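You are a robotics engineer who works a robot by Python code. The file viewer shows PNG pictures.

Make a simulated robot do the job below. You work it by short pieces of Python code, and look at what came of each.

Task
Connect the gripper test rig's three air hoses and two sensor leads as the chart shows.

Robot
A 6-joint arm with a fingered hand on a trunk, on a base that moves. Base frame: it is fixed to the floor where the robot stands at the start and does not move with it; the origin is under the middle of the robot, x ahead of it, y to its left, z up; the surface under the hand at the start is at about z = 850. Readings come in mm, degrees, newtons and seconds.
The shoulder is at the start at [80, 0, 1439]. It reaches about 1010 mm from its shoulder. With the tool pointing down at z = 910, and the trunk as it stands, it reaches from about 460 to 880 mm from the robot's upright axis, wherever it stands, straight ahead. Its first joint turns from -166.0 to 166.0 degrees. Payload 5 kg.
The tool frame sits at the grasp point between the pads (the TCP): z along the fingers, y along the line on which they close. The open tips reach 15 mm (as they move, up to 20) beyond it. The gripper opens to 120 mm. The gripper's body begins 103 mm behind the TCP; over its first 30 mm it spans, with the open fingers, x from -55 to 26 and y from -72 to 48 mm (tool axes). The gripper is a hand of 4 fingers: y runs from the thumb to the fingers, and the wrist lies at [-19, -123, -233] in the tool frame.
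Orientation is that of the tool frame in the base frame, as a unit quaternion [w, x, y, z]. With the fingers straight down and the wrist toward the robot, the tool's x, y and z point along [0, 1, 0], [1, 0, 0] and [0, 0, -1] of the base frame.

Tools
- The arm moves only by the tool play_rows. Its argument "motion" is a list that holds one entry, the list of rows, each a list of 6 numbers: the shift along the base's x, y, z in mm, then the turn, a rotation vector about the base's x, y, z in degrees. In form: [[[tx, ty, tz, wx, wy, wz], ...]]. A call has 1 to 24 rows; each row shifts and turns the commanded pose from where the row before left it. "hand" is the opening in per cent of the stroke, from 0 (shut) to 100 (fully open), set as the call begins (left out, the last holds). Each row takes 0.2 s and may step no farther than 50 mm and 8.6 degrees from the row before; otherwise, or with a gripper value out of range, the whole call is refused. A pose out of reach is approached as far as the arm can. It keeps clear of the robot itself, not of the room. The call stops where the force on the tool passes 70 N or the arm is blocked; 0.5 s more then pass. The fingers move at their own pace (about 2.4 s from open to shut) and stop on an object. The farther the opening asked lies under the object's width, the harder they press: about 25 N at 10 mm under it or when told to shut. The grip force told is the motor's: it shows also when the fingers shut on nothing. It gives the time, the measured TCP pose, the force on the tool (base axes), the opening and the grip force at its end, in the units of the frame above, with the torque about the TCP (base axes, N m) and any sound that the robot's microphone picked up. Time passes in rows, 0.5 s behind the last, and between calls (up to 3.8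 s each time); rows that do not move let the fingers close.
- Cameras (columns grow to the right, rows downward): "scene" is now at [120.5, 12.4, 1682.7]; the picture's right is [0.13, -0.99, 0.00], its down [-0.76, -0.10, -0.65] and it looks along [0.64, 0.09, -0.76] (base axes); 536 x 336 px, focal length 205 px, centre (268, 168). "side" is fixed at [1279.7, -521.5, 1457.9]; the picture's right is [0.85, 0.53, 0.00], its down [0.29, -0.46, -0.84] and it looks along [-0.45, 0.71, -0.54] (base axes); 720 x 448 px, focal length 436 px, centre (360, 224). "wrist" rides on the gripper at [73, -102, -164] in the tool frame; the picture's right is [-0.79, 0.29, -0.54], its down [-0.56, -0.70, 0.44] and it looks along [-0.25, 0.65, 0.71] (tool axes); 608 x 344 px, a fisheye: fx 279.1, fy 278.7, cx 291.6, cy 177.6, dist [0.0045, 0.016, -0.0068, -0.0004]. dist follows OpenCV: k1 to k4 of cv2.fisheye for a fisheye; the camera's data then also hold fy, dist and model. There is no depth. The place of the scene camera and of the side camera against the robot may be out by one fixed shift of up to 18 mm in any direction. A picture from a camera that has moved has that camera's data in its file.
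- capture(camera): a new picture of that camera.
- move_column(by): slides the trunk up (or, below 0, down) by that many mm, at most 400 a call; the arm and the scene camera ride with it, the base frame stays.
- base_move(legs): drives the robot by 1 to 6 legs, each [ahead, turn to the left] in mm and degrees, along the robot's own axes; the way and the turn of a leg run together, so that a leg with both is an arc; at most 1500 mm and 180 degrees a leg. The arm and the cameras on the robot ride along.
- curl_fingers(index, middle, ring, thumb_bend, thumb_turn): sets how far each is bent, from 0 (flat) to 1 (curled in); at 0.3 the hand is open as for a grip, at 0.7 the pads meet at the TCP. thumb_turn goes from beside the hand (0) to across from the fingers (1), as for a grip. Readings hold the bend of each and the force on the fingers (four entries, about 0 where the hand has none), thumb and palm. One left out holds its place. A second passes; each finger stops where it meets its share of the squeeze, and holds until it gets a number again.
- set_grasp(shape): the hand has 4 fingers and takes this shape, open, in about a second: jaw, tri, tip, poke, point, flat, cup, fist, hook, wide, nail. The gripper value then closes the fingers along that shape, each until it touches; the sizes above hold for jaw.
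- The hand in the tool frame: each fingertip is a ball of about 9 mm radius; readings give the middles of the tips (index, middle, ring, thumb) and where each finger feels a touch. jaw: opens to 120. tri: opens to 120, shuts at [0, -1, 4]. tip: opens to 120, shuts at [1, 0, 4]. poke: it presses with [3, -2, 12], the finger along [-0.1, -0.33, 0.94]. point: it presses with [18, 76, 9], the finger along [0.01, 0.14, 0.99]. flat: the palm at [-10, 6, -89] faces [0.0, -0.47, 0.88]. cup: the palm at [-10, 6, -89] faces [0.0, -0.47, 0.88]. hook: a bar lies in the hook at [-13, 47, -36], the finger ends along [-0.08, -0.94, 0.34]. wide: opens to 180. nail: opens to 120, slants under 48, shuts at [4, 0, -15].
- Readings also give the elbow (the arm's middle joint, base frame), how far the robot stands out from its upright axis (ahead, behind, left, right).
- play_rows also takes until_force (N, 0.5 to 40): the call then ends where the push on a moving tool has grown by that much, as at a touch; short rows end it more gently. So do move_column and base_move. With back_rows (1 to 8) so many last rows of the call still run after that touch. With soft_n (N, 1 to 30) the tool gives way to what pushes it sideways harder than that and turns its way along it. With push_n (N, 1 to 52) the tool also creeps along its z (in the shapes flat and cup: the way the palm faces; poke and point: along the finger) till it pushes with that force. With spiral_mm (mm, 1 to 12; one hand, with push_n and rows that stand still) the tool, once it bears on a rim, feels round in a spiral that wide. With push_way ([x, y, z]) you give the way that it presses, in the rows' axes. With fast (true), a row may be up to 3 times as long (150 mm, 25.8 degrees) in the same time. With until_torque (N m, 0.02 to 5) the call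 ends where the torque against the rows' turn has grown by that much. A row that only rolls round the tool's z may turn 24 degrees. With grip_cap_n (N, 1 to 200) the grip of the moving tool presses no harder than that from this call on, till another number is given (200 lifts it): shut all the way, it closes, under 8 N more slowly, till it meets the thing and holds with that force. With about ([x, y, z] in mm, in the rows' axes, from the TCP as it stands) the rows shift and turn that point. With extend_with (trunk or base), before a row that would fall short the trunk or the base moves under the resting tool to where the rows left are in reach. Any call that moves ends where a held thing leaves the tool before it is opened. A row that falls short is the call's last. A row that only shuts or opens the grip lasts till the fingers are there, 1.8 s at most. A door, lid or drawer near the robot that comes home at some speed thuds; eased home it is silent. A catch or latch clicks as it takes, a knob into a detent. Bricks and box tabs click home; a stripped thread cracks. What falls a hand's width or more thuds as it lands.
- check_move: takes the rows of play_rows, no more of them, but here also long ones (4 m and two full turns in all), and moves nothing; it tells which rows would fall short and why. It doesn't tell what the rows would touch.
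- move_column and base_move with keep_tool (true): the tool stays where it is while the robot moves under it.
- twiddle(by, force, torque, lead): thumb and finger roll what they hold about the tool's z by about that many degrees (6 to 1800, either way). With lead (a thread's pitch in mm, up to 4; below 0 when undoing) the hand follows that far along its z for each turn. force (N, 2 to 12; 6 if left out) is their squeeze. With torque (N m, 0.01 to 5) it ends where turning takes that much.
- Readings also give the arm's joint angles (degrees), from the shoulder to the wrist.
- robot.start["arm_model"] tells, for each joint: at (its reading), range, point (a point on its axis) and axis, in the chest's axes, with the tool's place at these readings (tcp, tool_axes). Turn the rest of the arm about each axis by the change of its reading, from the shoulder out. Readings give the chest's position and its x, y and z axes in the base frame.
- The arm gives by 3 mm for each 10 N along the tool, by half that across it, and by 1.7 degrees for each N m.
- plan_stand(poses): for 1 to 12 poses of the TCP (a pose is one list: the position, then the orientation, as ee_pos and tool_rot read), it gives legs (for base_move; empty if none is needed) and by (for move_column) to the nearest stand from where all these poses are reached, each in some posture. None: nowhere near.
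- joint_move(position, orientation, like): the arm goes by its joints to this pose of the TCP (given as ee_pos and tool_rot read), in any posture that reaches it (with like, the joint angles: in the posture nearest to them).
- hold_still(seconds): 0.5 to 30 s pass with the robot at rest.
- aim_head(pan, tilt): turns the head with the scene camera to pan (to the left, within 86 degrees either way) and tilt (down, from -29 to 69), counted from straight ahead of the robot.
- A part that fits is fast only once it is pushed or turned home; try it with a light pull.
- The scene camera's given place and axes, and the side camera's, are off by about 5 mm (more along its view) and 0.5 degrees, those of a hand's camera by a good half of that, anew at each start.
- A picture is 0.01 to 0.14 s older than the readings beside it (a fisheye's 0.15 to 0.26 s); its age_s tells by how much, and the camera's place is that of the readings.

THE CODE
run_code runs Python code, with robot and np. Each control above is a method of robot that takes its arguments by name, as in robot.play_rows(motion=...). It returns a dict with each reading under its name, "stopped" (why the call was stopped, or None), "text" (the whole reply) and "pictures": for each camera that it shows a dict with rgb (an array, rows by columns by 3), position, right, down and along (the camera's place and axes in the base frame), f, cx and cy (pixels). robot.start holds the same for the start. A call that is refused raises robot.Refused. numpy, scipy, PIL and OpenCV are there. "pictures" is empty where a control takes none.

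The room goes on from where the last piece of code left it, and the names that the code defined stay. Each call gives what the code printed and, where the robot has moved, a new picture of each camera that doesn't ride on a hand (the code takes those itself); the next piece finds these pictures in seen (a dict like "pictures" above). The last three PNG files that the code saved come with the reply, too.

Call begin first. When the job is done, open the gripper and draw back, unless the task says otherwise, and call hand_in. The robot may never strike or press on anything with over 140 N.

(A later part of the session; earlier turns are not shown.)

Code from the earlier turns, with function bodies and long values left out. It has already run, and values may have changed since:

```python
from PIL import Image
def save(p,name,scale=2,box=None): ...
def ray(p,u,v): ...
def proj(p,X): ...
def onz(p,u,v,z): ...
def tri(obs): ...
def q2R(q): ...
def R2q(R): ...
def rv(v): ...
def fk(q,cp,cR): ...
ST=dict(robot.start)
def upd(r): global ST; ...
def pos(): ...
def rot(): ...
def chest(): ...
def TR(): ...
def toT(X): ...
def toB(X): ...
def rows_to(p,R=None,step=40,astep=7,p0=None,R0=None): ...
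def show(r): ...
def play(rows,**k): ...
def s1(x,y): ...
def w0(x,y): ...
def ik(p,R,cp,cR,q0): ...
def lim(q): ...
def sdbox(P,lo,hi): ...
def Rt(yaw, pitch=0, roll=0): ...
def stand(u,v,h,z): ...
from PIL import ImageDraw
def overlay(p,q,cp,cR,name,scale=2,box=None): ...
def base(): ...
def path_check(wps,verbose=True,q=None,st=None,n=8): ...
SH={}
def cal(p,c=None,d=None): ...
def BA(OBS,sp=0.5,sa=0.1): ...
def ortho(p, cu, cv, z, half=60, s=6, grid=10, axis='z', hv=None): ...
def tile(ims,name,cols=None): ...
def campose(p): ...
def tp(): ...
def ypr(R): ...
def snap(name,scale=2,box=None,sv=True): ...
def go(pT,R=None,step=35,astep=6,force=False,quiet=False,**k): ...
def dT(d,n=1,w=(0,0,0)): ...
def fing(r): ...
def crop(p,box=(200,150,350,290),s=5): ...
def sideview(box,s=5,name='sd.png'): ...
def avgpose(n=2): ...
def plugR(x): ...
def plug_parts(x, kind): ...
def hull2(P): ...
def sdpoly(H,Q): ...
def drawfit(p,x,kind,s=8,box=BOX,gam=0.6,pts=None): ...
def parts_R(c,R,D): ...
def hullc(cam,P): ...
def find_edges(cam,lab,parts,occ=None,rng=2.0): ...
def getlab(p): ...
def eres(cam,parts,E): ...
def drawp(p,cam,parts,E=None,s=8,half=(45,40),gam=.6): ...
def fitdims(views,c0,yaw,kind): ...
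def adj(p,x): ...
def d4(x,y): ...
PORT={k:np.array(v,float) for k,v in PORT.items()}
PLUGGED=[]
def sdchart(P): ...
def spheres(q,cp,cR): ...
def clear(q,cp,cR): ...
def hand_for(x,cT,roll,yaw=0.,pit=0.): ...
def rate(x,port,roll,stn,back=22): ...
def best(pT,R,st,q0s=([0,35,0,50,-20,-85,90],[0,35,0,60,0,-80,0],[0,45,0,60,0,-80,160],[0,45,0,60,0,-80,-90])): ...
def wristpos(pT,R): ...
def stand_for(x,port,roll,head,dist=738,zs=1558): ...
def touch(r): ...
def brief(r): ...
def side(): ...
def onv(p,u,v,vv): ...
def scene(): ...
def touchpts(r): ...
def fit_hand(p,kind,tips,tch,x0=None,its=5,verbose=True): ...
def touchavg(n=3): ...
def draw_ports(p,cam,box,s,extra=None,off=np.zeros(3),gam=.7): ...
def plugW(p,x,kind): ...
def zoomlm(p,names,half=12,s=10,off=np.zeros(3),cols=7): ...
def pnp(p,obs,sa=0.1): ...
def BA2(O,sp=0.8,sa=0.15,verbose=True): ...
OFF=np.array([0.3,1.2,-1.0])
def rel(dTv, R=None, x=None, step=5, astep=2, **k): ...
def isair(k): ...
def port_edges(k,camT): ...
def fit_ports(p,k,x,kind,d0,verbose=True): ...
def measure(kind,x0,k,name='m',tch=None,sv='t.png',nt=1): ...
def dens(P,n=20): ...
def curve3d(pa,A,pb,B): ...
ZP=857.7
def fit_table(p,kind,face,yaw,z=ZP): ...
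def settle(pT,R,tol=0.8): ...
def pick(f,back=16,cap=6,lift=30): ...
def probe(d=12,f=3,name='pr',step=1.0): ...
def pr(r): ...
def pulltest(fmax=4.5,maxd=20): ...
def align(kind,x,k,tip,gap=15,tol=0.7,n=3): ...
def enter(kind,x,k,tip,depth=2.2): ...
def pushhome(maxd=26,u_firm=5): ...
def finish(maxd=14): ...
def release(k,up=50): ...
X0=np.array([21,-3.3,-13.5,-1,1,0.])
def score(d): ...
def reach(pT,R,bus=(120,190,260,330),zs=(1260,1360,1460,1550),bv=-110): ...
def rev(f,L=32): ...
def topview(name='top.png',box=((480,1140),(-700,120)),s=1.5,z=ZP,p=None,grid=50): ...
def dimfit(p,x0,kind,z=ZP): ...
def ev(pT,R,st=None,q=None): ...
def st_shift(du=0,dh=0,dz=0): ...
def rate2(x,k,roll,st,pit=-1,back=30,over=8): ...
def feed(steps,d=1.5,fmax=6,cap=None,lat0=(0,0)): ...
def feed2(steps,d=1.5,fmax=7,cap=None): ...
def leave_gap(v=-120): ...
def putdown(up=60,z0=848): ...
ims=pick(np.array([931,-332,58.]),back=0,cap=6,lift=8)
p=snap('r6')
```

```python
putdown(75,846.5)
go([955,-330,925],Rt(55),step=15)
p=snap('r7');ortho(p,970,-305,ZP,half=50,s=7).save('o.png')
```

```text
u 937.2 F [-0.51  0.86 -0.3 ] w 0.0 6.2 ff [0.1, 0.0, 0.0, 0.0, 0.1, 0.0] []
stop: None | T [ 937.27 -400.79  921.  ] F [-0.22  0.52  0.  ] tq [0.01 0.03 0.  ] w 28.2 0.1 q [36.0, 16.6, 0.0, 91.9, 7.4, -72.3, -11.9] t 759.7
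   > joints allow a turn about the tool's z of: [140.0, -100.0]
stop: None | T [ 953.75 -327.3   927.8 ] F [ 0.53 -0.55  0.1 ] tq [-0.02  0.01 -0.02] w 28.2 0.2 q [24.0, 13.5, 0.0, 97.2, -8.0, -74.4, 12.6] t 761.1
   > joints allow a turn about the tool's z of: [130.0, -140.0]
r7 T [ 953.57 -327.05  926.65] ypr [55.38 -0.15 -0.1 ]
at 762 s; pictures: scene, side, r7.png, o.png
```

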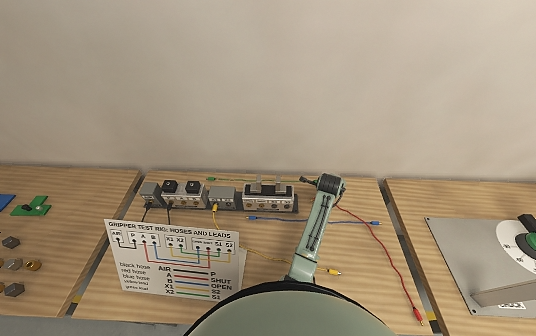

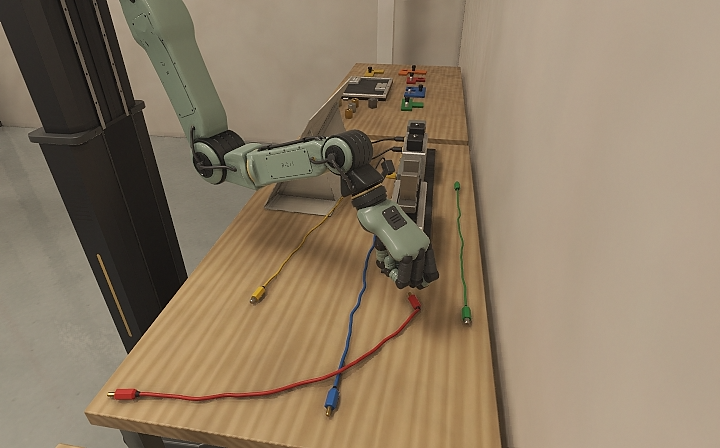

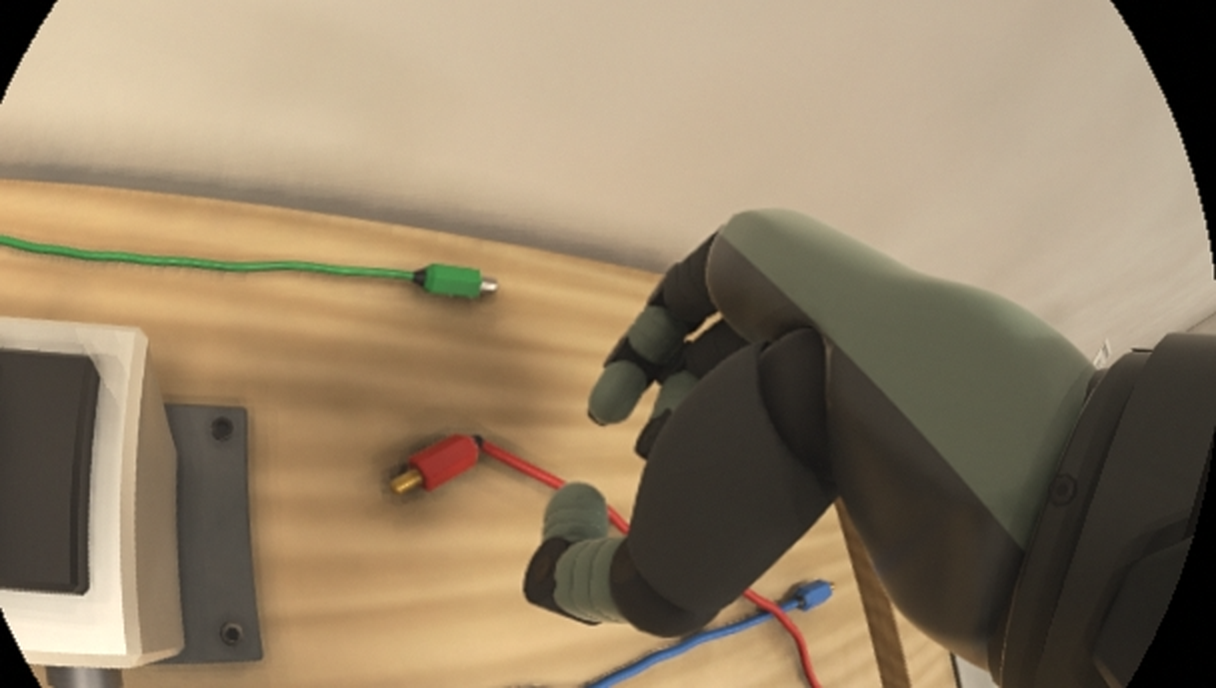

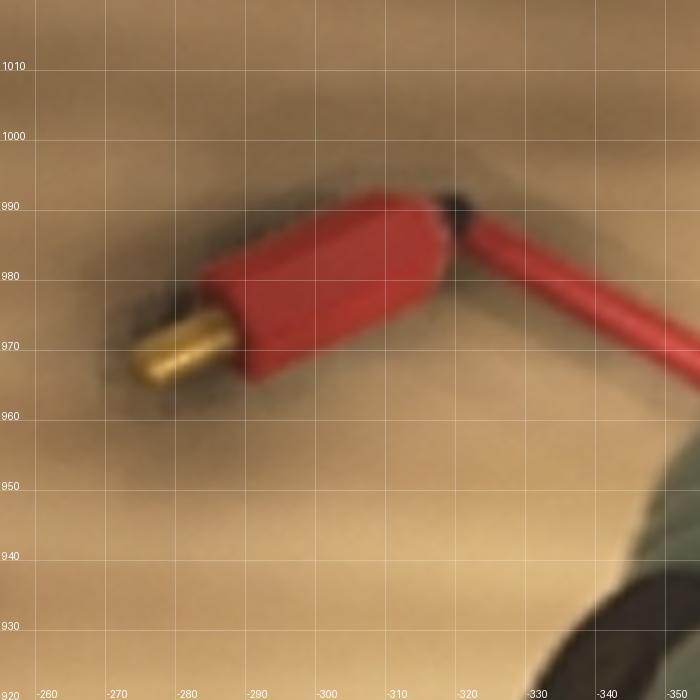

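```python
def hover(face,yaw,name='h',z=925,back=36):
    a=np.array([np.cos(np.radians(yaw)),np.sin(np.radians(yaw))])
    go([*(np.array(face)-a*back),z],Rt(yaw),step=20,hand=24,quiet=True);return snap(name,sv=False)
p=hover((973,-287),115)
f,i1=fit_table(p,'air',(973,-287),115)
ims=pick(f,back=18,lift=22)
p0,R0=tp();go(toT(p0)+[-5,0,10],Rt(70),step=10,astep=4);brief(ST)
p=snap('r8');tile([i1.resize((500,440))]+ims,'t.png')
```

```text
h T [ 990.32 -322.35  923.37] ypr [114.83  -0.13   0.36]
table fit [ 974.3  -291.03  115.06] ee-cam [-1.45  1.72 -0.07]
stop: stopped in row 9: the force on the tool changed by as much as was asked; the commanded pose now lies on the row's line, as far along as the tool got | T [ 984.83 -309.76  845.2 ] F [ 0.14 -0.71  0.7 ] tq [ 0.02 -0.03 -0.01] w 28.5 0.0 q [32.7, 24.8, 0.0, 66.5, 31.4, -71.1, -60.9] t 769.9
   > touch: [[8.4, 18.0, -4.9], -, -, -]
   > joints allow a turn about the tool's z of: [150.0, -40.0]
   > stopped in row 9: the force on the tool changed by as much as was asked; the commanded pose now lies on the row's line, as far along as the tool got
pk0 T [ 984.17 -310.27  845.41] ypr [115.29   0.34   0.06]
773.4 w 11.9 5.8 I [5.8, 13.3, -15.1] T [3.2, -19.6, -15.7] ['touch: [[5.1, 6.7, -11.1], -, -, [2.9, -10.8, -12.9]]'] 6.5 4.6 None
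pk1 T [ 984.49 -310.2   844.96] ypr [115.29   0.36   0.05]
775.2 w 11.0 5.8 I [5.2, 12.9, -13.9] T [3.2, -19.6, -15.7] ['touch: [[3.7, 7.6, -12.8], -, -, [2.9, -11.0, -13.4]]'] 4.3 3.9 None
pk2 T [ 983.96 -310.67  864.33] ypr [115.29   0.27   0.05]
stop: None | T [ 978.37 -309.68  874.5 ] F [ 0.14 -0.71 -0.2 ] tq [ 0.   -0.02  0.  ] w 11.5 6.3 q [24.9, 14.6, 0.0, 86.7, 2.1, -64.1, -3.1] t 778.3
   > touch: [[4.4, 6.6, -13.0], -, -, [4.1, -11.4, -12.6]]
   > joints allow a turn about the tool's z of: [120.0, -100.0]
778.3 w 11.5 6.3 I [5.2, 12.9, -13.9] T [3.4, -19.1, -16.6] ['touch: [[4.4, 6.6, -13.0], -, -, [4.1, -11.4, -12.6]]'] 4.5 3.9 None
r8 T [ 976.54 -309.57  873.8 ] ypr [70.39 -0.08 -0.24]
at 779 s; pictures: scene, side, r8.png, t.png
```

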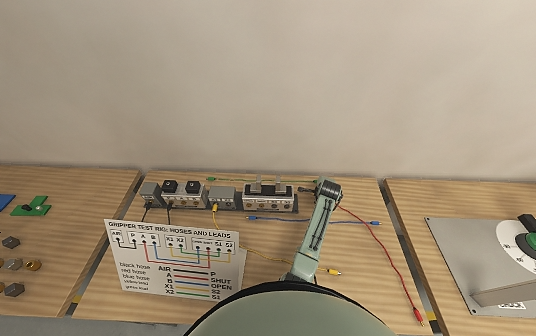

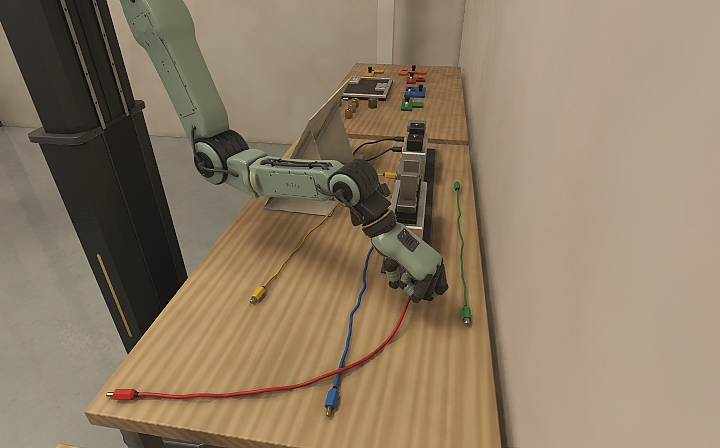

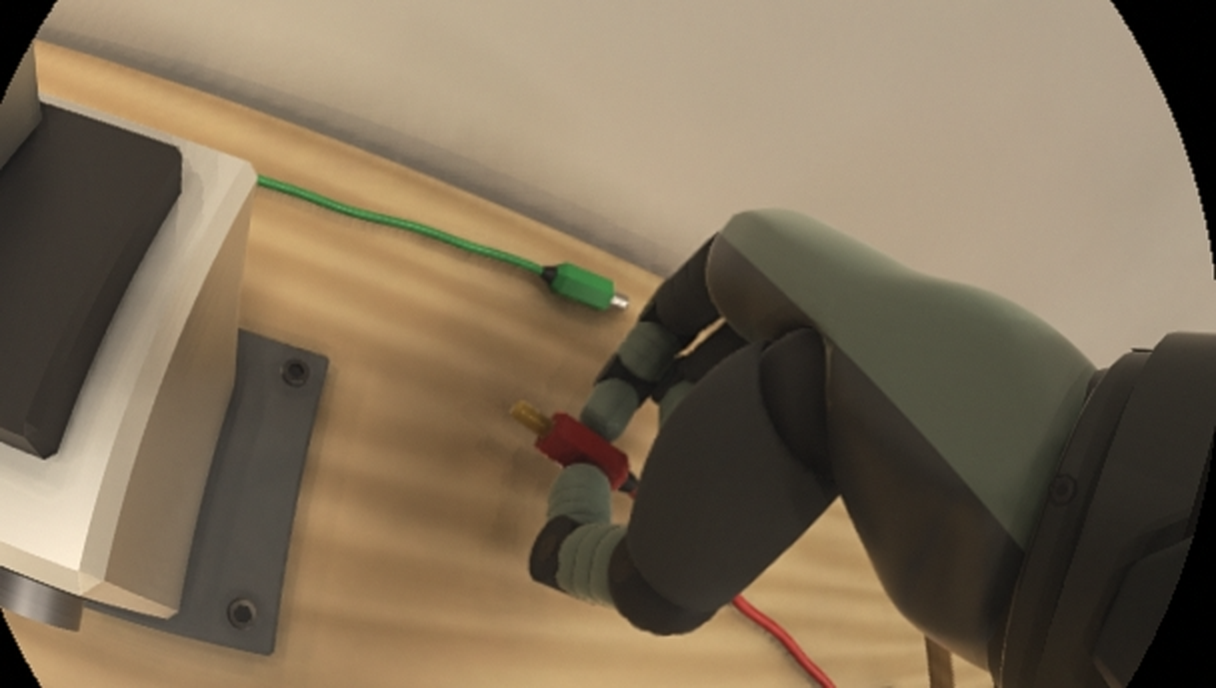

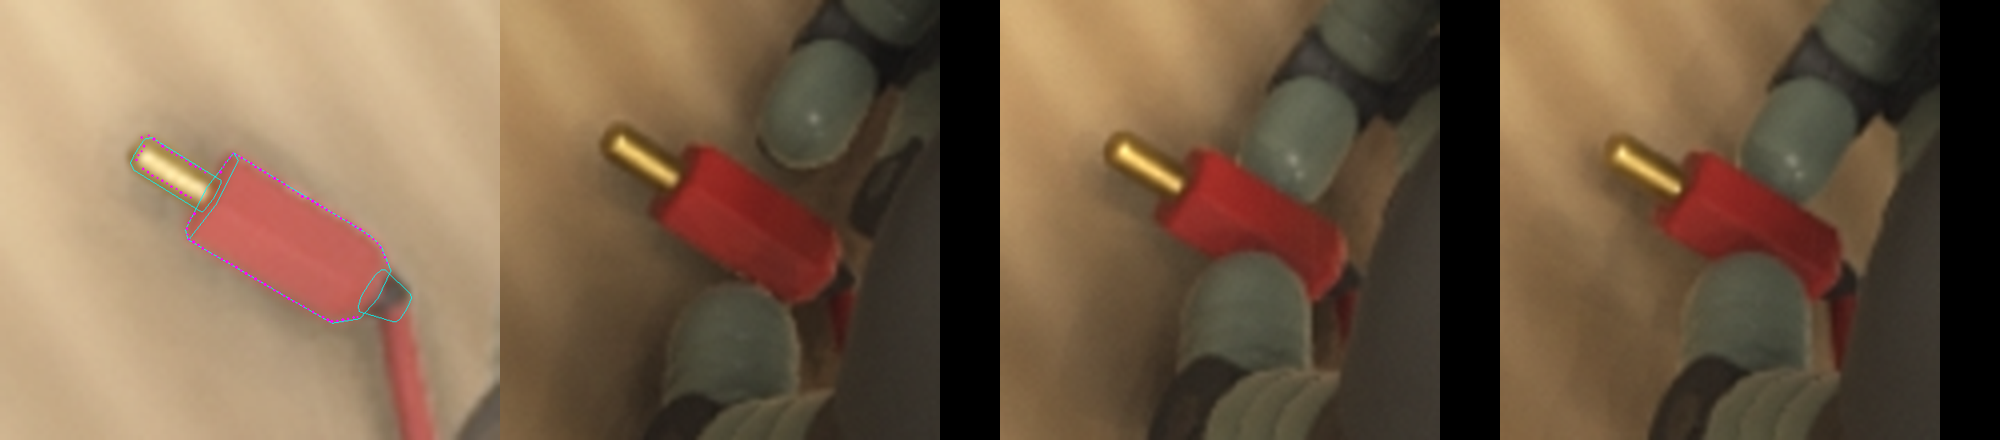

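```python
go([1000,-300,940],Rt(55),step=10,astep=4,quiet=True)
r=upd(robot.move_column(by=1556-toT(chest()[0])[2],keep_tool=True));brief(r)
go([1045,-275,1020],Rt(45),step=10,astep=4,quiet=True);brief(ST)
p=snap('r9',sv=False);x,i1=fit_hand(p,'air',ST['fingertips'],(touchpts(ST)+touchavg(1))/2,X0);i1.save('t.png')
print(base(),toT(chest()[0]))
for roll in (8,14,20,26):
    for du in (45,30,15,0,-15,-30): 
        d=rate2(x,'A',roll,st_shift(du))
        if d: print(roll,du,d)
topview(s=1.2)
```

```text
782.9 w 11.1 6.0 I [4.4, 13.8, -14.5] T [2.5, -19.2, -16.2] ['touch: [[5.4, 7.4, -13.6], -, -, [3.7, -12.0, -12.0]]'] 4.5 3.9 None
785.3 w 11.1 6.0 I [4.4, 13.8, -14.5] T [2.5, -19.2, -16.2] ['touch: [[5.5, 6.5, -12.9], -, -, [4.4, -10.2, -13.4]]'] 4.3 3.9 None
r9 T [1045.92 -274.97 1020.6 ] ypr [45.02  0.01 -0.24]
  fit 86.6 [ 23.16  -2.35 -12.89   1.01   1.98  -1.96]
  fit 86.1 [ 23.14  -2.36 -12.9    0.96   2.05  -1.97]
  fit 81.9 [ 23.18  -2.24 -13.08   0.09   2.44  -7.27]
  tip [ 37.14  -2.11 -13.37] touch mid [  4.95  -2.3  -12.65]
[ 329.95 -102.36    1.9 ] [ 330.74 -104.63 1555.7 ]
14 45 {'chart': 14, 'chart_seat': 32, 'el': (47, 37, 34), 'lim': 15, 'rig': 2}
14 30 {'chart': 18, 'chart_seat': 42, 'el': (42, 31, 26), 'lim': 17, 'rig': 2}
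20 45 {'chart': 6, 'chart_seat': 16, 'el': (56, 48, 46), 'lim': 16, 'rig': 2}
20 30 {'chart': 10, 'chart_seat': 24, 'el': (52, 44, 41), 'lim': 17, 'rig': 2}
20 15 {'chart': 15, 'chart_seat': 34, 'el': (48, 38, 35), 'lim': 19, 'rig': 2}
20 0 {'chart': 19, 'chart_seat': 43, 'el': (43, 31, 26), 'lim': 22, 'rig': 2}
26 45 {'chart': 0, 'chart_seat': 5, 'el': (62, 56, 54), 'lim': 18, 'rig': 0}
26 30 {'chart': 3, 'chart_seat': 12, 'el': (59, 52, 50), 'lim': 19, 'rig': 0}
26 15 {'chart': 7, 'chart_seat': 20, 'el': (56, 48, 45), 'lim': 21, 'rig': 0}
26 0 {'chart': 11, 'chart_seat': 28, 'el': (52, 43, 40), 'lim': 22, 'rig': 0}
26 -15 {'chart': 16, 'chart_seat': 36, 'el': (47, 37, 33), 'lim': 24, 'rig': 0}
26 -30 {'chart': 21, 'chart_seat': 46, 'el': (42, 28, 22), 'lim': 27, 'rig': 0}
at 786 s; pictures: scene, side, t.png, top.png
```

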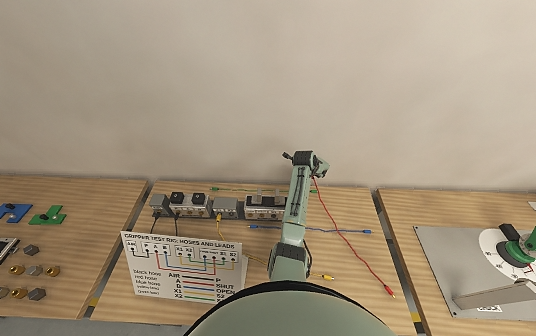

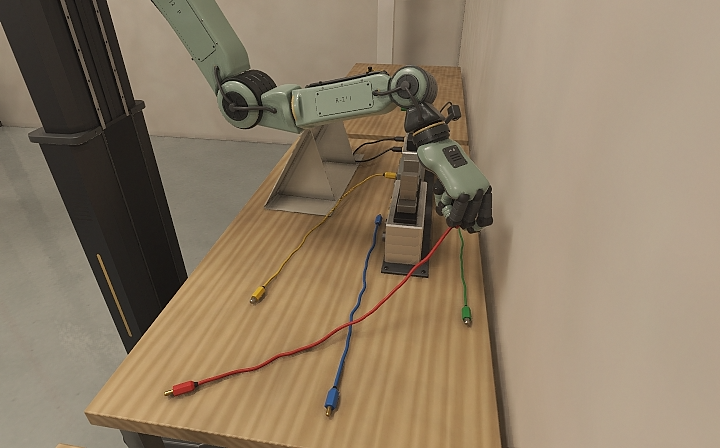

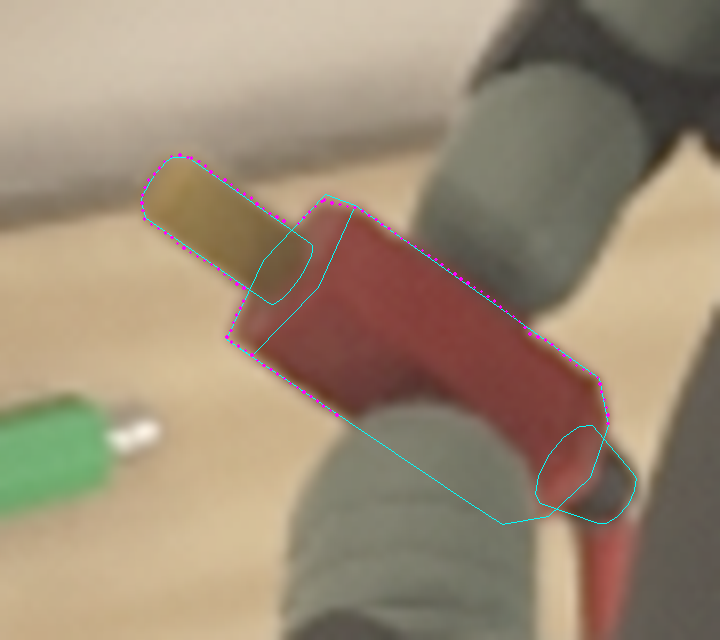

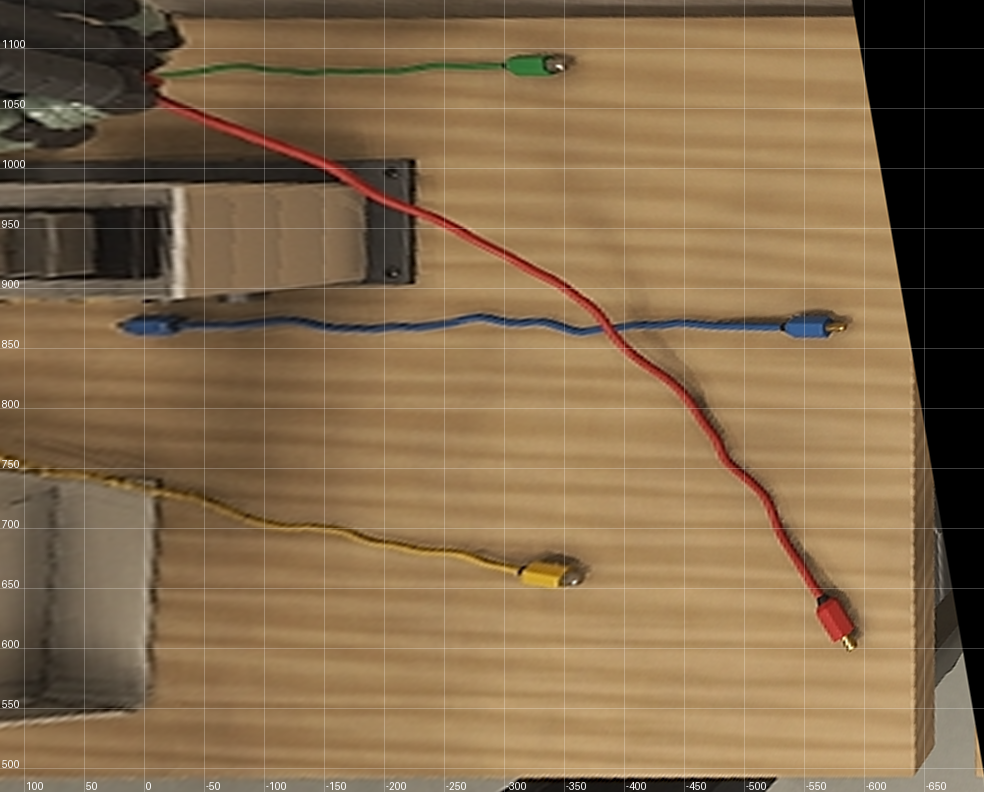

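```python
pT,R=hand_for(x,PORT['A']-OFF-[31,0,0],20,pit=-1)
wps=[([930,-280,1030],Rt(50)),([835,-200,1010],Rt(35,0,10)),([838,-90,975],Rt(10,0,20)),([845,40,972],R),([845,170,970],R),([843,298,945],R),(pT,R)]
ok=path_check(wps);print(ok)
if ok:
    for w in wps[:-1]: go(*w,step=11,astep=4,quiet=True);brief(ST)
    p=snap('r10');sideview((200,60,520,340),5)
```

```text
wp [ 930 -280 1030] q [18, 9, 0, 105, -15, -80, 23] lim 35.0 err 0.0 {'chart': (117, 'elbow'), 'wall': (42, 'index'), 'table': (189, 'thumb'), 'rig': (96, 'thumb'), 'next': (404, 'curled'), 'plugs': (383, 'elbow')}
  wp [ 835 -200 1010] q [9, 0, 0, 115, -20, -96, 43] lim 18.6 err 0.0 {'chart': (113, 'fore'), 'wall': (42, 'index'), 'table': (170, 'index'), 'rig': (82, 'index'), 'next': (404, 'curled'), 'plugs': (334, 'thumb')}
  wp [838 -90 975] q [-4, 5, 0, 106, -18, -108, 80] lim 6.5 err 0.0 {'chart': (53, 'fore'), 'wall': (42, 'index'), 'table': (128, 'index'), 'rig': (46, 'index'), 'next': (404, 'curled'), 'plugs': (222, 'thumb')}
  wp [845  40 972] q [-21, 11, 0, 97, -17, -114, 105] lim 1.0 err 0.0 {'chart': (18, 'fore'), 'wall': (42, 'index'), 'table': (125, 'index'), 'rig': (43, 'index'), 'next': (404, 'curled'), 'plugs': (115, 'thumb')}
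  wp [845 170 970] q [-34, 20, 0, 83, -15, -113, 120] lim 0.7 err 0.0 {'chart': (18, 'fore'), 'wall': (42, 'index'), 'table': (123, 'index'), 'rig': (43, 'index'), 'next': (404, 'curled'), 'plugs': (59, 'index')}
  wp [843 298 945] q [-44, 34, 0, 57, -12, -103, 133] lim 0.7 err 0.0 {'chart': (18, 'fore'), 'wall': (42, 'index'), 'table': (98, 'index'), 'rig': (39, 'index'), 'next': (404, 'curled'), 'plugs': (50, 'index')}
  wp [842. 299. 897.] q [-44, 36, 0, 45, -12, -93, 135] lim 0.7 err 0.0 {'chart': (18, 'fore'), 'wall': (42, 'index'), 'table': (50, 'index'), 'rig': (33, 'index'), 'next': (404, 'curled'), 'plugs': (20, 'thumb')}
False
at 786 s; pictures: none, as the robot has not moved
```

```python
Rm=TR()@rv([0,5,0])@TR().T@R
wps=[([930,-280,1030],Rt(50)),([835,-200,1010],Rt(35,0,10)),([838,-90,975],Rt(10,3,20)),([842,40,968],Rm),([842,170,965],Rm),([843,298,945],R),(pT,R)]
ok=path_check(wps);print(ok)
if ok:
    for w in wps[:-1]: go(*w,step=11,astep=4,quiet=True);brief(ST)
    p=snap('r10');sideview((200,60,520,340),5)
```

```text
wp [ 930 -280 1030] q [18, 9, 0, 105, -15, -80, 23] lim 35.0 err 0.0 {'chart': (117, 'elbow'), 'wall': (42, 'index'), 'table': (189, 'thumb'), 'rig': (96, 'thumb'), 'next': (404, 'curled'), 'plugs': (383, 'elbow')}
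  wp [ 835 -200 1010] q [9, 0, 0, 115, -20, -96, 43] lim 18.6 err 0.0 {'chart': (113, 'fore'), 'wall': (42, 'index'), 'table': (170, 'index'), 'rig': (82, 'index'), 'next': (404, 'curled'), 'plugs': (334, 'thumb')}
  wp [838 -90 975] q [-4, 6, 0, 104, -18, -111, 78] lim 4.4 err 0.0 {'chart': (51, 'fore'), 'wall': (42, 'index'), 'table': (127, 'index'), 'rig': (43, 'index'), 'next': (404, 'curled'), 'plugs': (222, 'thumb')}
  wp [842  40 968] q [-20, 14, 0, 93, -16, -117, 104] lim -1.9 err 0.0 {'chart': (13, 'fore'), 'wall': (42, 'index'), 'table': (120, 'index'), 'rig': (38, 'index'), 'next': (404, 'curled'), 'plugs': (111, 'thumb')}
  wp [842 170 965] q [-33, 23, 0, 79, -12, -115, 119] lim -2.0 err 0.0 {'chart': (13, 'fore'), 'wall': (42, 'index'), 'table': (117, 'index'), 'rig': (38, 'index'), 'next': (404, 'curled'), 'plugs': (54, 'index')}
  wp [843 298 945] q [-44, 34, 0, 57, -12, -103, 133] lim -2.0 err 0.0 {'chart': (13, 'fore'), 'wall': (42, 'index'), 'table': (98, 'index'), 'rig': (38, 'index'), 'next': (404, 'curled'), 'plugs': (45, 'index')}
  wp [842. 299. 897.] q [-44, 36, 0, 45, -12, -93, 135] lim -2.0 err 0.0 {'chart': (13, 'fore'), 'wall': (42, 'index'), 'table': (50, 'index'), 'rig': (33, 'index'), 'next': (404, 'curled'), 'plugs': (20, 'thumb')}
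False
at 786 s; pictures: none, as the robot has not moved
```

```python
Rm=TR()@rv([0,-5,0])@TR().T@R
wps=[([930,-280,1030],Rt(50)),([835,-200,1010],Rt(35,0,10)),([840,-90,975],Rt(10,-3,20)),([847,40,970],Rm),([847,170,966],Rm),([843,298,945],R),(pT,R)]
ok=path_check(wps);print(ok)
if ok:
    for w in wps[:-1]: go(*w,step=11,astep=4,quiet=True);brief(ST)
    p=snap('r10');sideview((200,60,520,340),5)
```

```text
wp [ 930 -280 1030] q [18, 9, 0, 105, -15, -80, 23] lim 35.0 err 0.0 {'chart': (117, 'elbow'), 'wall': (42, 'index'), 'table': (189, 'thumb'), 'rig': (96, 'thumb'), 'next': (404, 'curled'), 'plugs': (383, 'elbow')}
  wp [ 835 -200 1010] q [9, 0, 0, 115, -20, -96, 43] lim 18.6 err 0.0 {'chart': (113, 'fore'), 'wall': (42, 'index'), 'table': (170, 'index'), 'rig': (82, 'index'), 'next': (404, 'curled'), 'plugs': (334, 'thumb')}
  wp [840 -90 975] q [-4, 3, 0, 107, -18, -106, 82] lim 8.9 err 0.0 {'chart': (56, 'fore'), 'wall': (42, 'index'), 'table': (128, 'index'), 'rig': (47, 'index'), 'next': (404, 'curled'), 'plugs': (222, 'thumb')}
  wp [847  40 970] q [-22, 9, 0, 100, -19, -110, 107] lim 5.1 err 0.0 {'chart': (20, 'fore'), 'wall': (42, 'index'), 'table': (124, 'index'), 'rig': (44, 'index'), 'next': (404, 'curled'), 'plugs': (113, 'thumb')}
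  wp [847 170 966] q [-36, 18, 0, 86, -17, -110, 122] lim 4.6 err 0.0 {'chart': (20, 'fore'), 'wall': (42, 'index'), 'table': (120, 'index'), 'rig': (44, 'index'), 'next': (404, 'curled'), 'plugs': (56, 'index')}
  wp [843 298 945] q [-44, 34, 0, 57, -12, -103, 133] lim 4.6 err 0.0 {'chart': (20, 'fore'), 'wall': (42, 'index'), 'table': (98, 'index'), 'rig': (39, 'index'), 'next': (404, 'curled'), 'plugs': (47, 'index')}
  wp [842. 299. 897.] q [-44, 36, 0, 45, -12, -93, 135] lim 4.6 err 0.0 {'chart': (19, 'fore'), 'wall': (42, 'index'), 'table': (50, 'index'), 'rig': (33, 'index'), 'next': (404, 'curled'), 'plugs': (20, 'thumb')}
True
789.0 w 10.3 5.6 I [4.4, 13.8, -14.5] T [4.0, -18.2, -15.8] ['touch: [[5.3, 5.6, -13.5], -, -, [4.4, -10.4, -12.0]]'] 5.2 5.0 None
791.8 w 10.4 6.0 I [4.4, 13.8, -14.5] T [4.0, -18.2, -15.8] ['touch: [[3.9, 5.6, -13.1], -, -, [3.9, -11.1, -13.2]]'] 5.6 5.0 None
794.5 w 10.4 5.9 I [4.4, 13.8, -14.5] T [2.9, -18.2, -16.4] ['touch: [[4.3, 5.8, -13.2], -, -, [3.5, -10.8, -12.9]]'] 5.6 5.0 None
797.3 w 10.5 6.5 I [4.4, 13.8, -14.5] T [2.9, -18.2, -16.4] ['touch: [[4.4, 5.9, -13.3], -, -, [4.2, -11.4, -13.3]]'] 5.3 4.7 None
800.7 w 10.1 6.1 I [4.4, 13.8, -14.5] T [4.1, -16.9, -16.5] ['touch: [[2.5, 5.8, -9.8], -, -, [3.2, -9.2, -11.0]]'] 4.4 4.0 None
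803.6 w 8.2 5.8 I [5.6, 12.0, -14.3] T [3.9, -17.5, -16.4] ['touch: [[0.8, 5.2, -8.1], -, -, [4.1, -10.5, -12.1]]'] 5.4 4.7 None
r10 T [843.34 298.66 944.2 ] ypr [ 1.34  0.53 19.67]
at 804 s; pictures: scene, side, r10.png, sd.png
```

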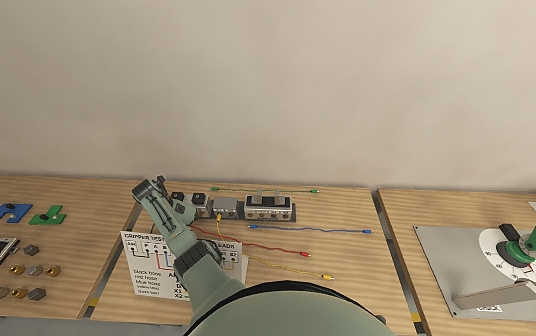

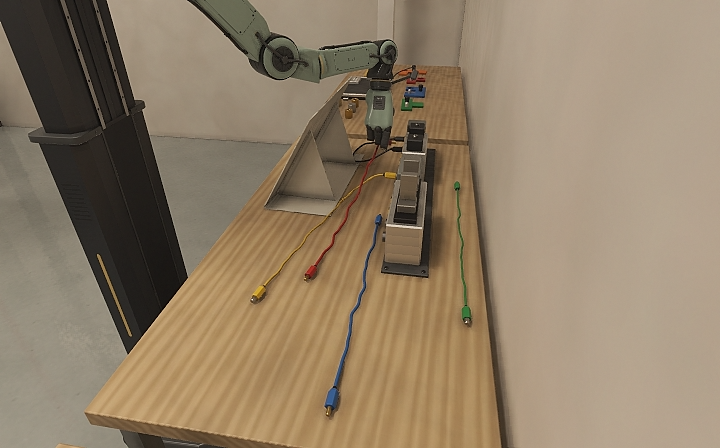

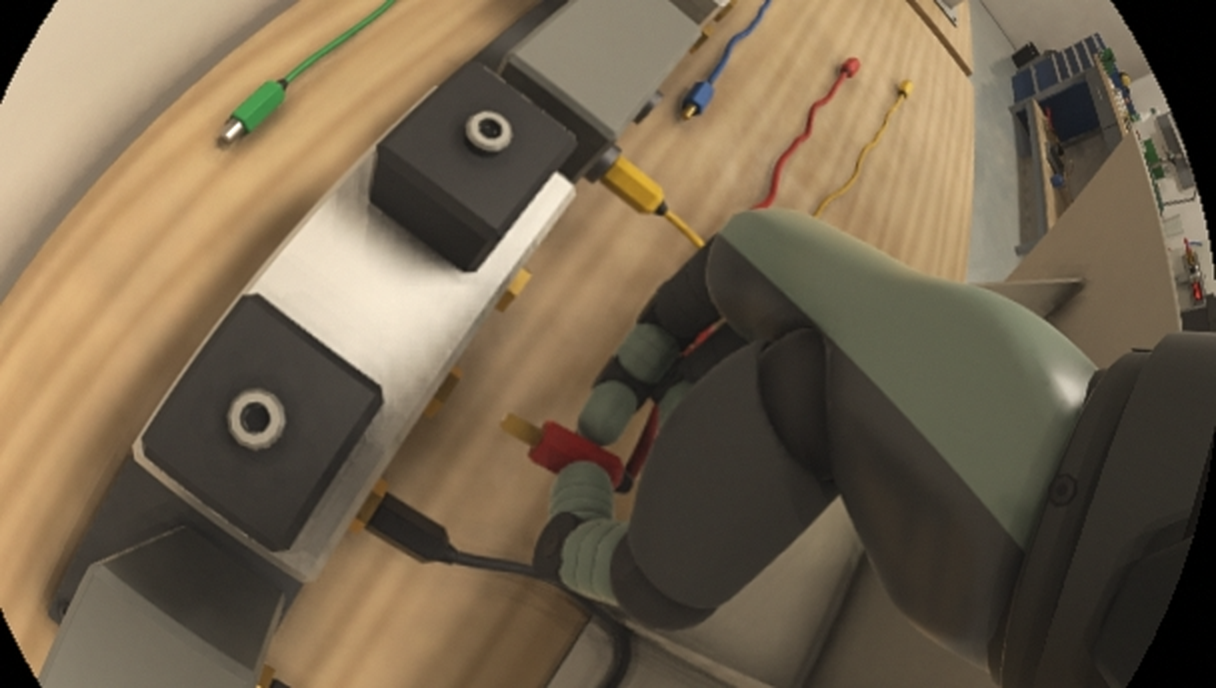

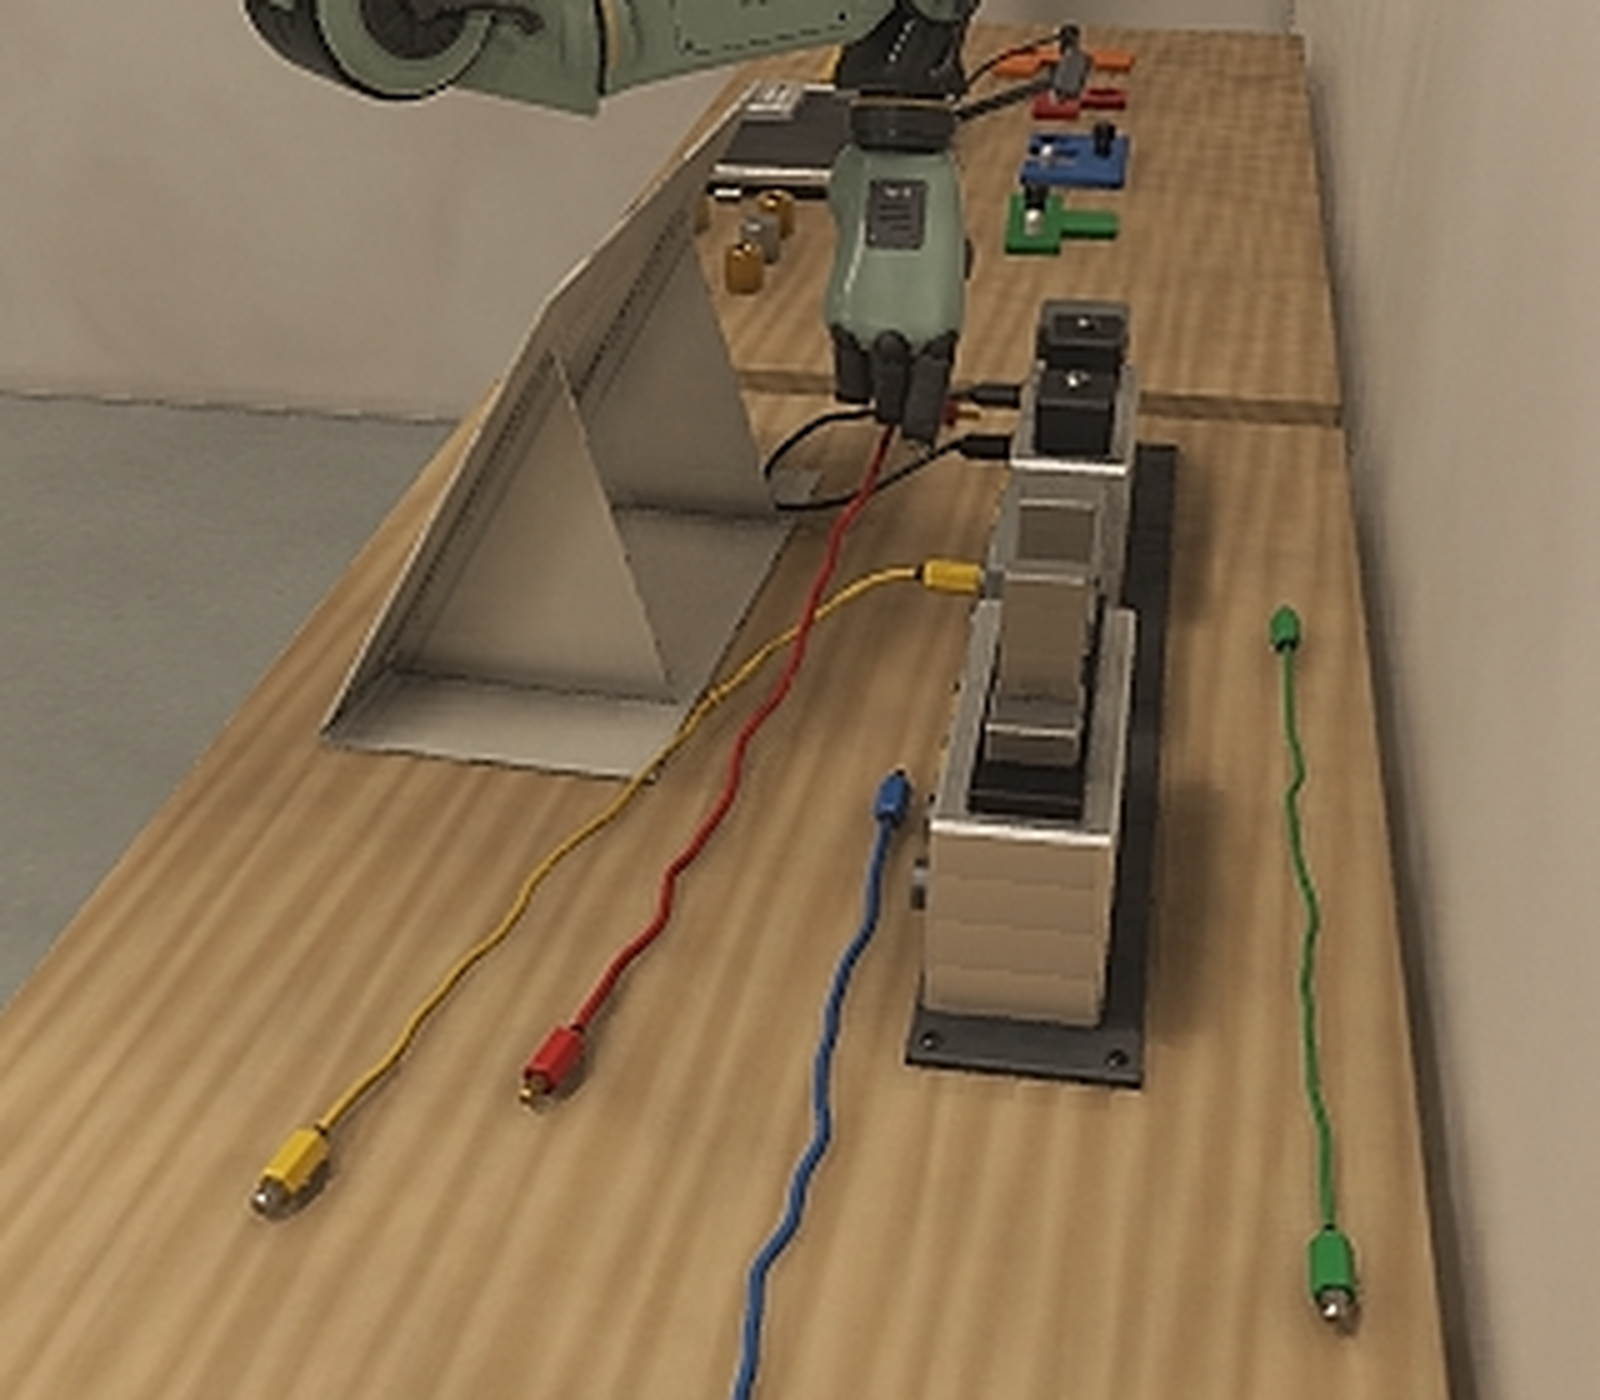

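```python
go(pT+[0,0,3],R,step=6,until_force=6)
x,c,a,tip=measure('air',x,'A','mA',nt=2);brief(ST)
```

```text
stop: None | T [840.26 297.38 900.5 ] F [0.56 0.31 0.  ] tq [-0.01  0.02  0.  ] w 8.2 6.1 q [-44.2, 35.1, 0.0, 47.5, -11.5, -94.9, 135.1] t 806.3
   > touch: [[1.1, 4.8, -7.8], -, -, [4.4, -10.0, -11.3]]
   > joints allow a turn about the tool's z of: [20.0, -220.0]
mA T [841.51 297.54 899.95] ypr [ 1.38  0.49 20.12]
  fit 74.6 [22.66 -4.11 -7.98 -4.42 -0.95 -3.7 ]
  fit 73.9 [22.64 -4.21 -8.08 -4.57 -0.71 -3.38]
  fit 71.5 [22.61 -3.97 -7.23 -2.85 -3.04  1.36]
  tip [36.62 -5.19 -7.75] touch mid [  2.45  -2.3  -10.1 ]
  port reg d [-0.14  1.56 -0.07] prior [-0.31  1.01 -0.68] n 54
axis yaw,pitch-up [6.03 0.16] TIP-PORT [-18.98   4.03  -0.26]
807.9 w 8.2 5.9 I [5.6, 12.0, -14.3] T [3.9, -17.5, -16.4] ['touch: [[1.2, 5.3, -8.4], -, -, [4.1, -9.4, -11.9]]'] 5.3 4.9 None
at 808 s; pictures: scene, side, t.png
```

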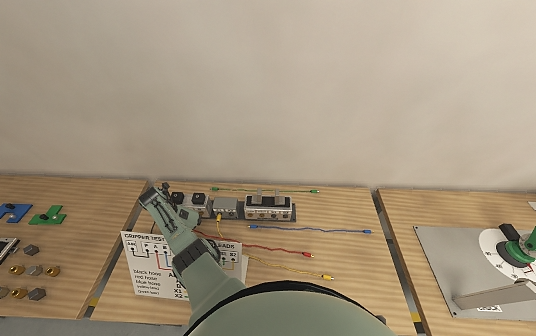

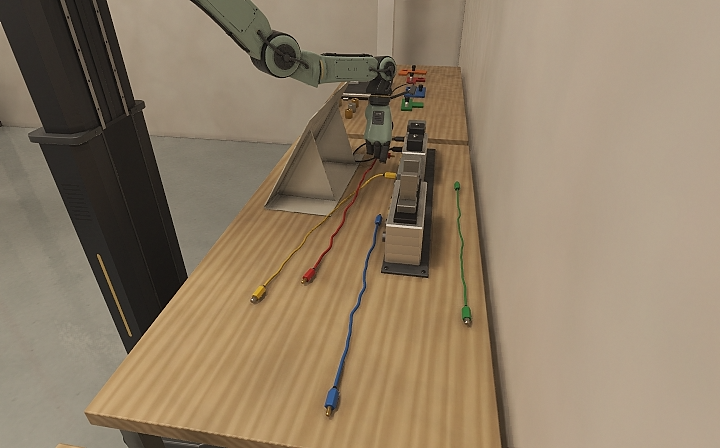

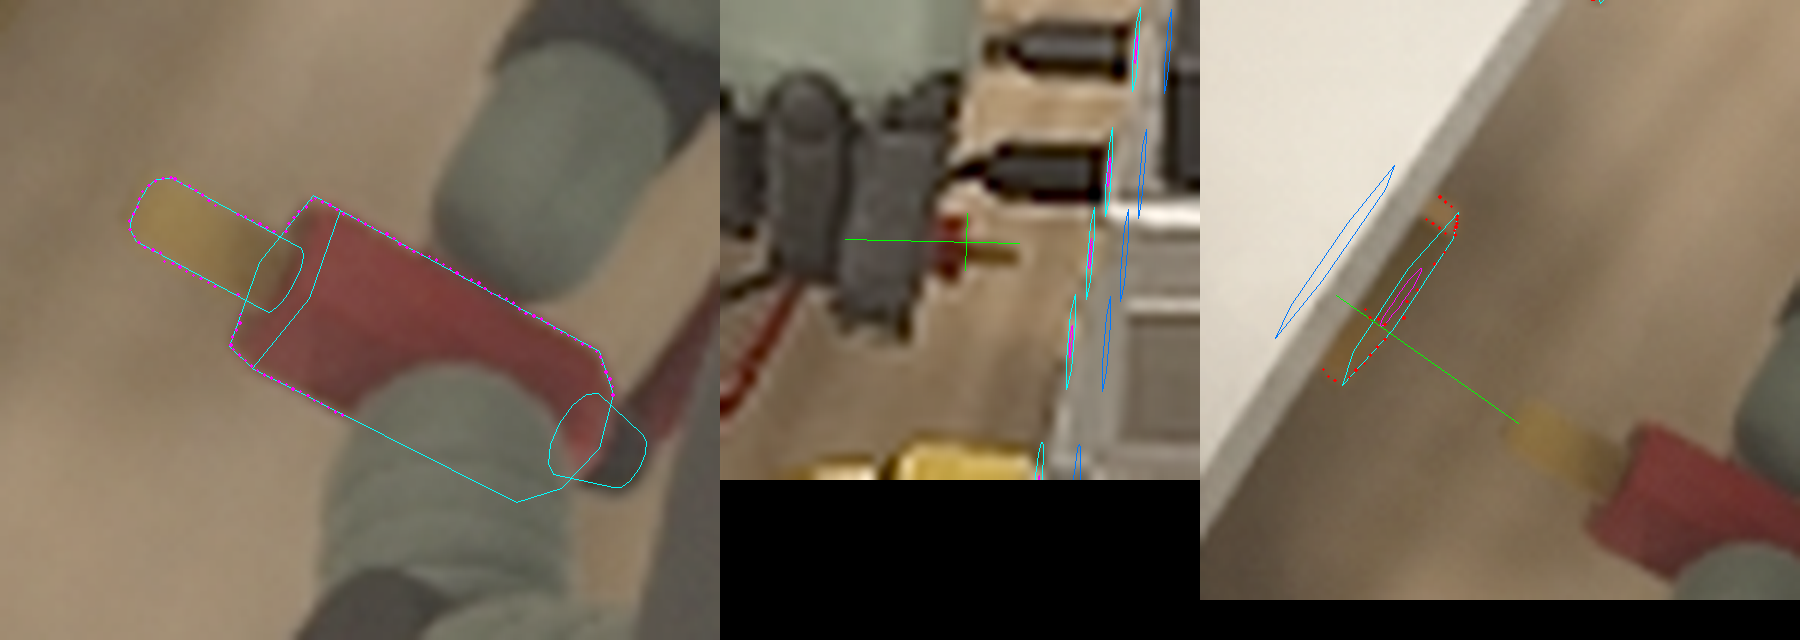

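```python
def sidecheck(c,a,tip,k,p,name='s.png',n=4,half=(16,11),s=40):
    sd=side();ims=[sd['rgb'].astype(float)]+[side()['rgb'].astype(float) for i in range(n-1)]
    im=np.mean(ims,0);uv=proj(sd,toB(tip)).round().astype(int);box=(uv[0]-half[0],uv[1]-half[1],uv[0]+half[0],uv[1]+half[1])
    I=Image.fromarray((255*(im/255)**.7).astype(np.uint8)).crop(box).resize((2*half[0]*s,2*half[1]*s),Image.BICUBIC);d=ImageDraw.Draw(I)
    P=lambda X:tuple((proj(sd,toB(np.array(X,float)))+.5-box[:2])*s)
    cam=toT(cal(p)['position']);ray_=(tip-cam)/np.linalg.norm(tip-cam)
    for t in (-4,-2,0,2,4):
        q=P(tip-a*3+ray_*t);d.line([q[0]-12,q[1],q[0]+12,q[1]],fill=(0,255,0) if t==0 else (255,255,0),width=2);d.text((q[0]+14,q[1]-5),str(t),fill=(255,255,255))
    d.line([P(c-20*a),P(tip)],fill=(0,255,0));d.line([P(c+[0,0,8]),P(c-[0,0,8])],fill=(0,255,0))
    for kk in PORT:
        d.line([P(PORT[kk]+[0,0,12]),P(PORT[kk]-[0,0,12])],fill=(0,255,255));d.line([P(PORT[kk]),P(PORT[kk]-[36 if kk in PLUGGED else 4,0,0])],fill=(255,0,255))
    I.save(name);return ray_
p0,R0=tp()
tipr=tip+np.array([-.5,-.5,-2.3])
r=rel(PORT['A']-[14,0,0]-tipr+[0,1.1,0],TR()@rv([0,0,-4.5])@TR().T@R0,x,step=2);brief(r)
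x,c,a,tip=measure('air',x,'A','mAb',nt=1);brief(ST)
ry=sidecheck(c,a,tip,'A',SH['mAb'],half=(20,20),s=24);print(ry)
```

```text
809.1 w 8.2 5.8 I [5.6, 12.0, -14.3] T [3.9, -17.5, -16.4] ['touch: [[0.9, 4.9, -8.2], -, -, [3.2, -9.6, -12.0]]'] 5.3 4.9 None
mAb T [846.53 297.94 902.92] ypr [-3.04  0.49 20.  ]
  fit 76.1 [22.78 -4.12 -7.88 -3.72 -2.2  -4.28]
  fit 74.3 [22.72 -4.05 -7.25 -2.48 -3.75  1.77]
  fit 74.1 [22.74 -4.07 -7.27 -2.47 -3.79  1.76]
  tip [36.74 -5.03 -7.35] touch mid [  2.42  -2.6  -10.07]
  port reg d [-0.98  0.9  -1.69] prior [ 0.49  0.46 -1.41] n 39
axis yaw,pitch-up [ 1.37 -1.26] TIP-PORT [-14.54   0.93   0.66]
810.1 w 8.2 6.1 I [5.6, 12.0, -14.3] T [3.9, -17.5, -16.4] ['touch: [[0.8, 5.0, -8.3], -, -, [3.3, -9.5, -11.6]]'] 5.4 4.8 None
[-0.22 -0.19 -0.96]
at 810 s; pictures: scene, side, t.png, s.png
```

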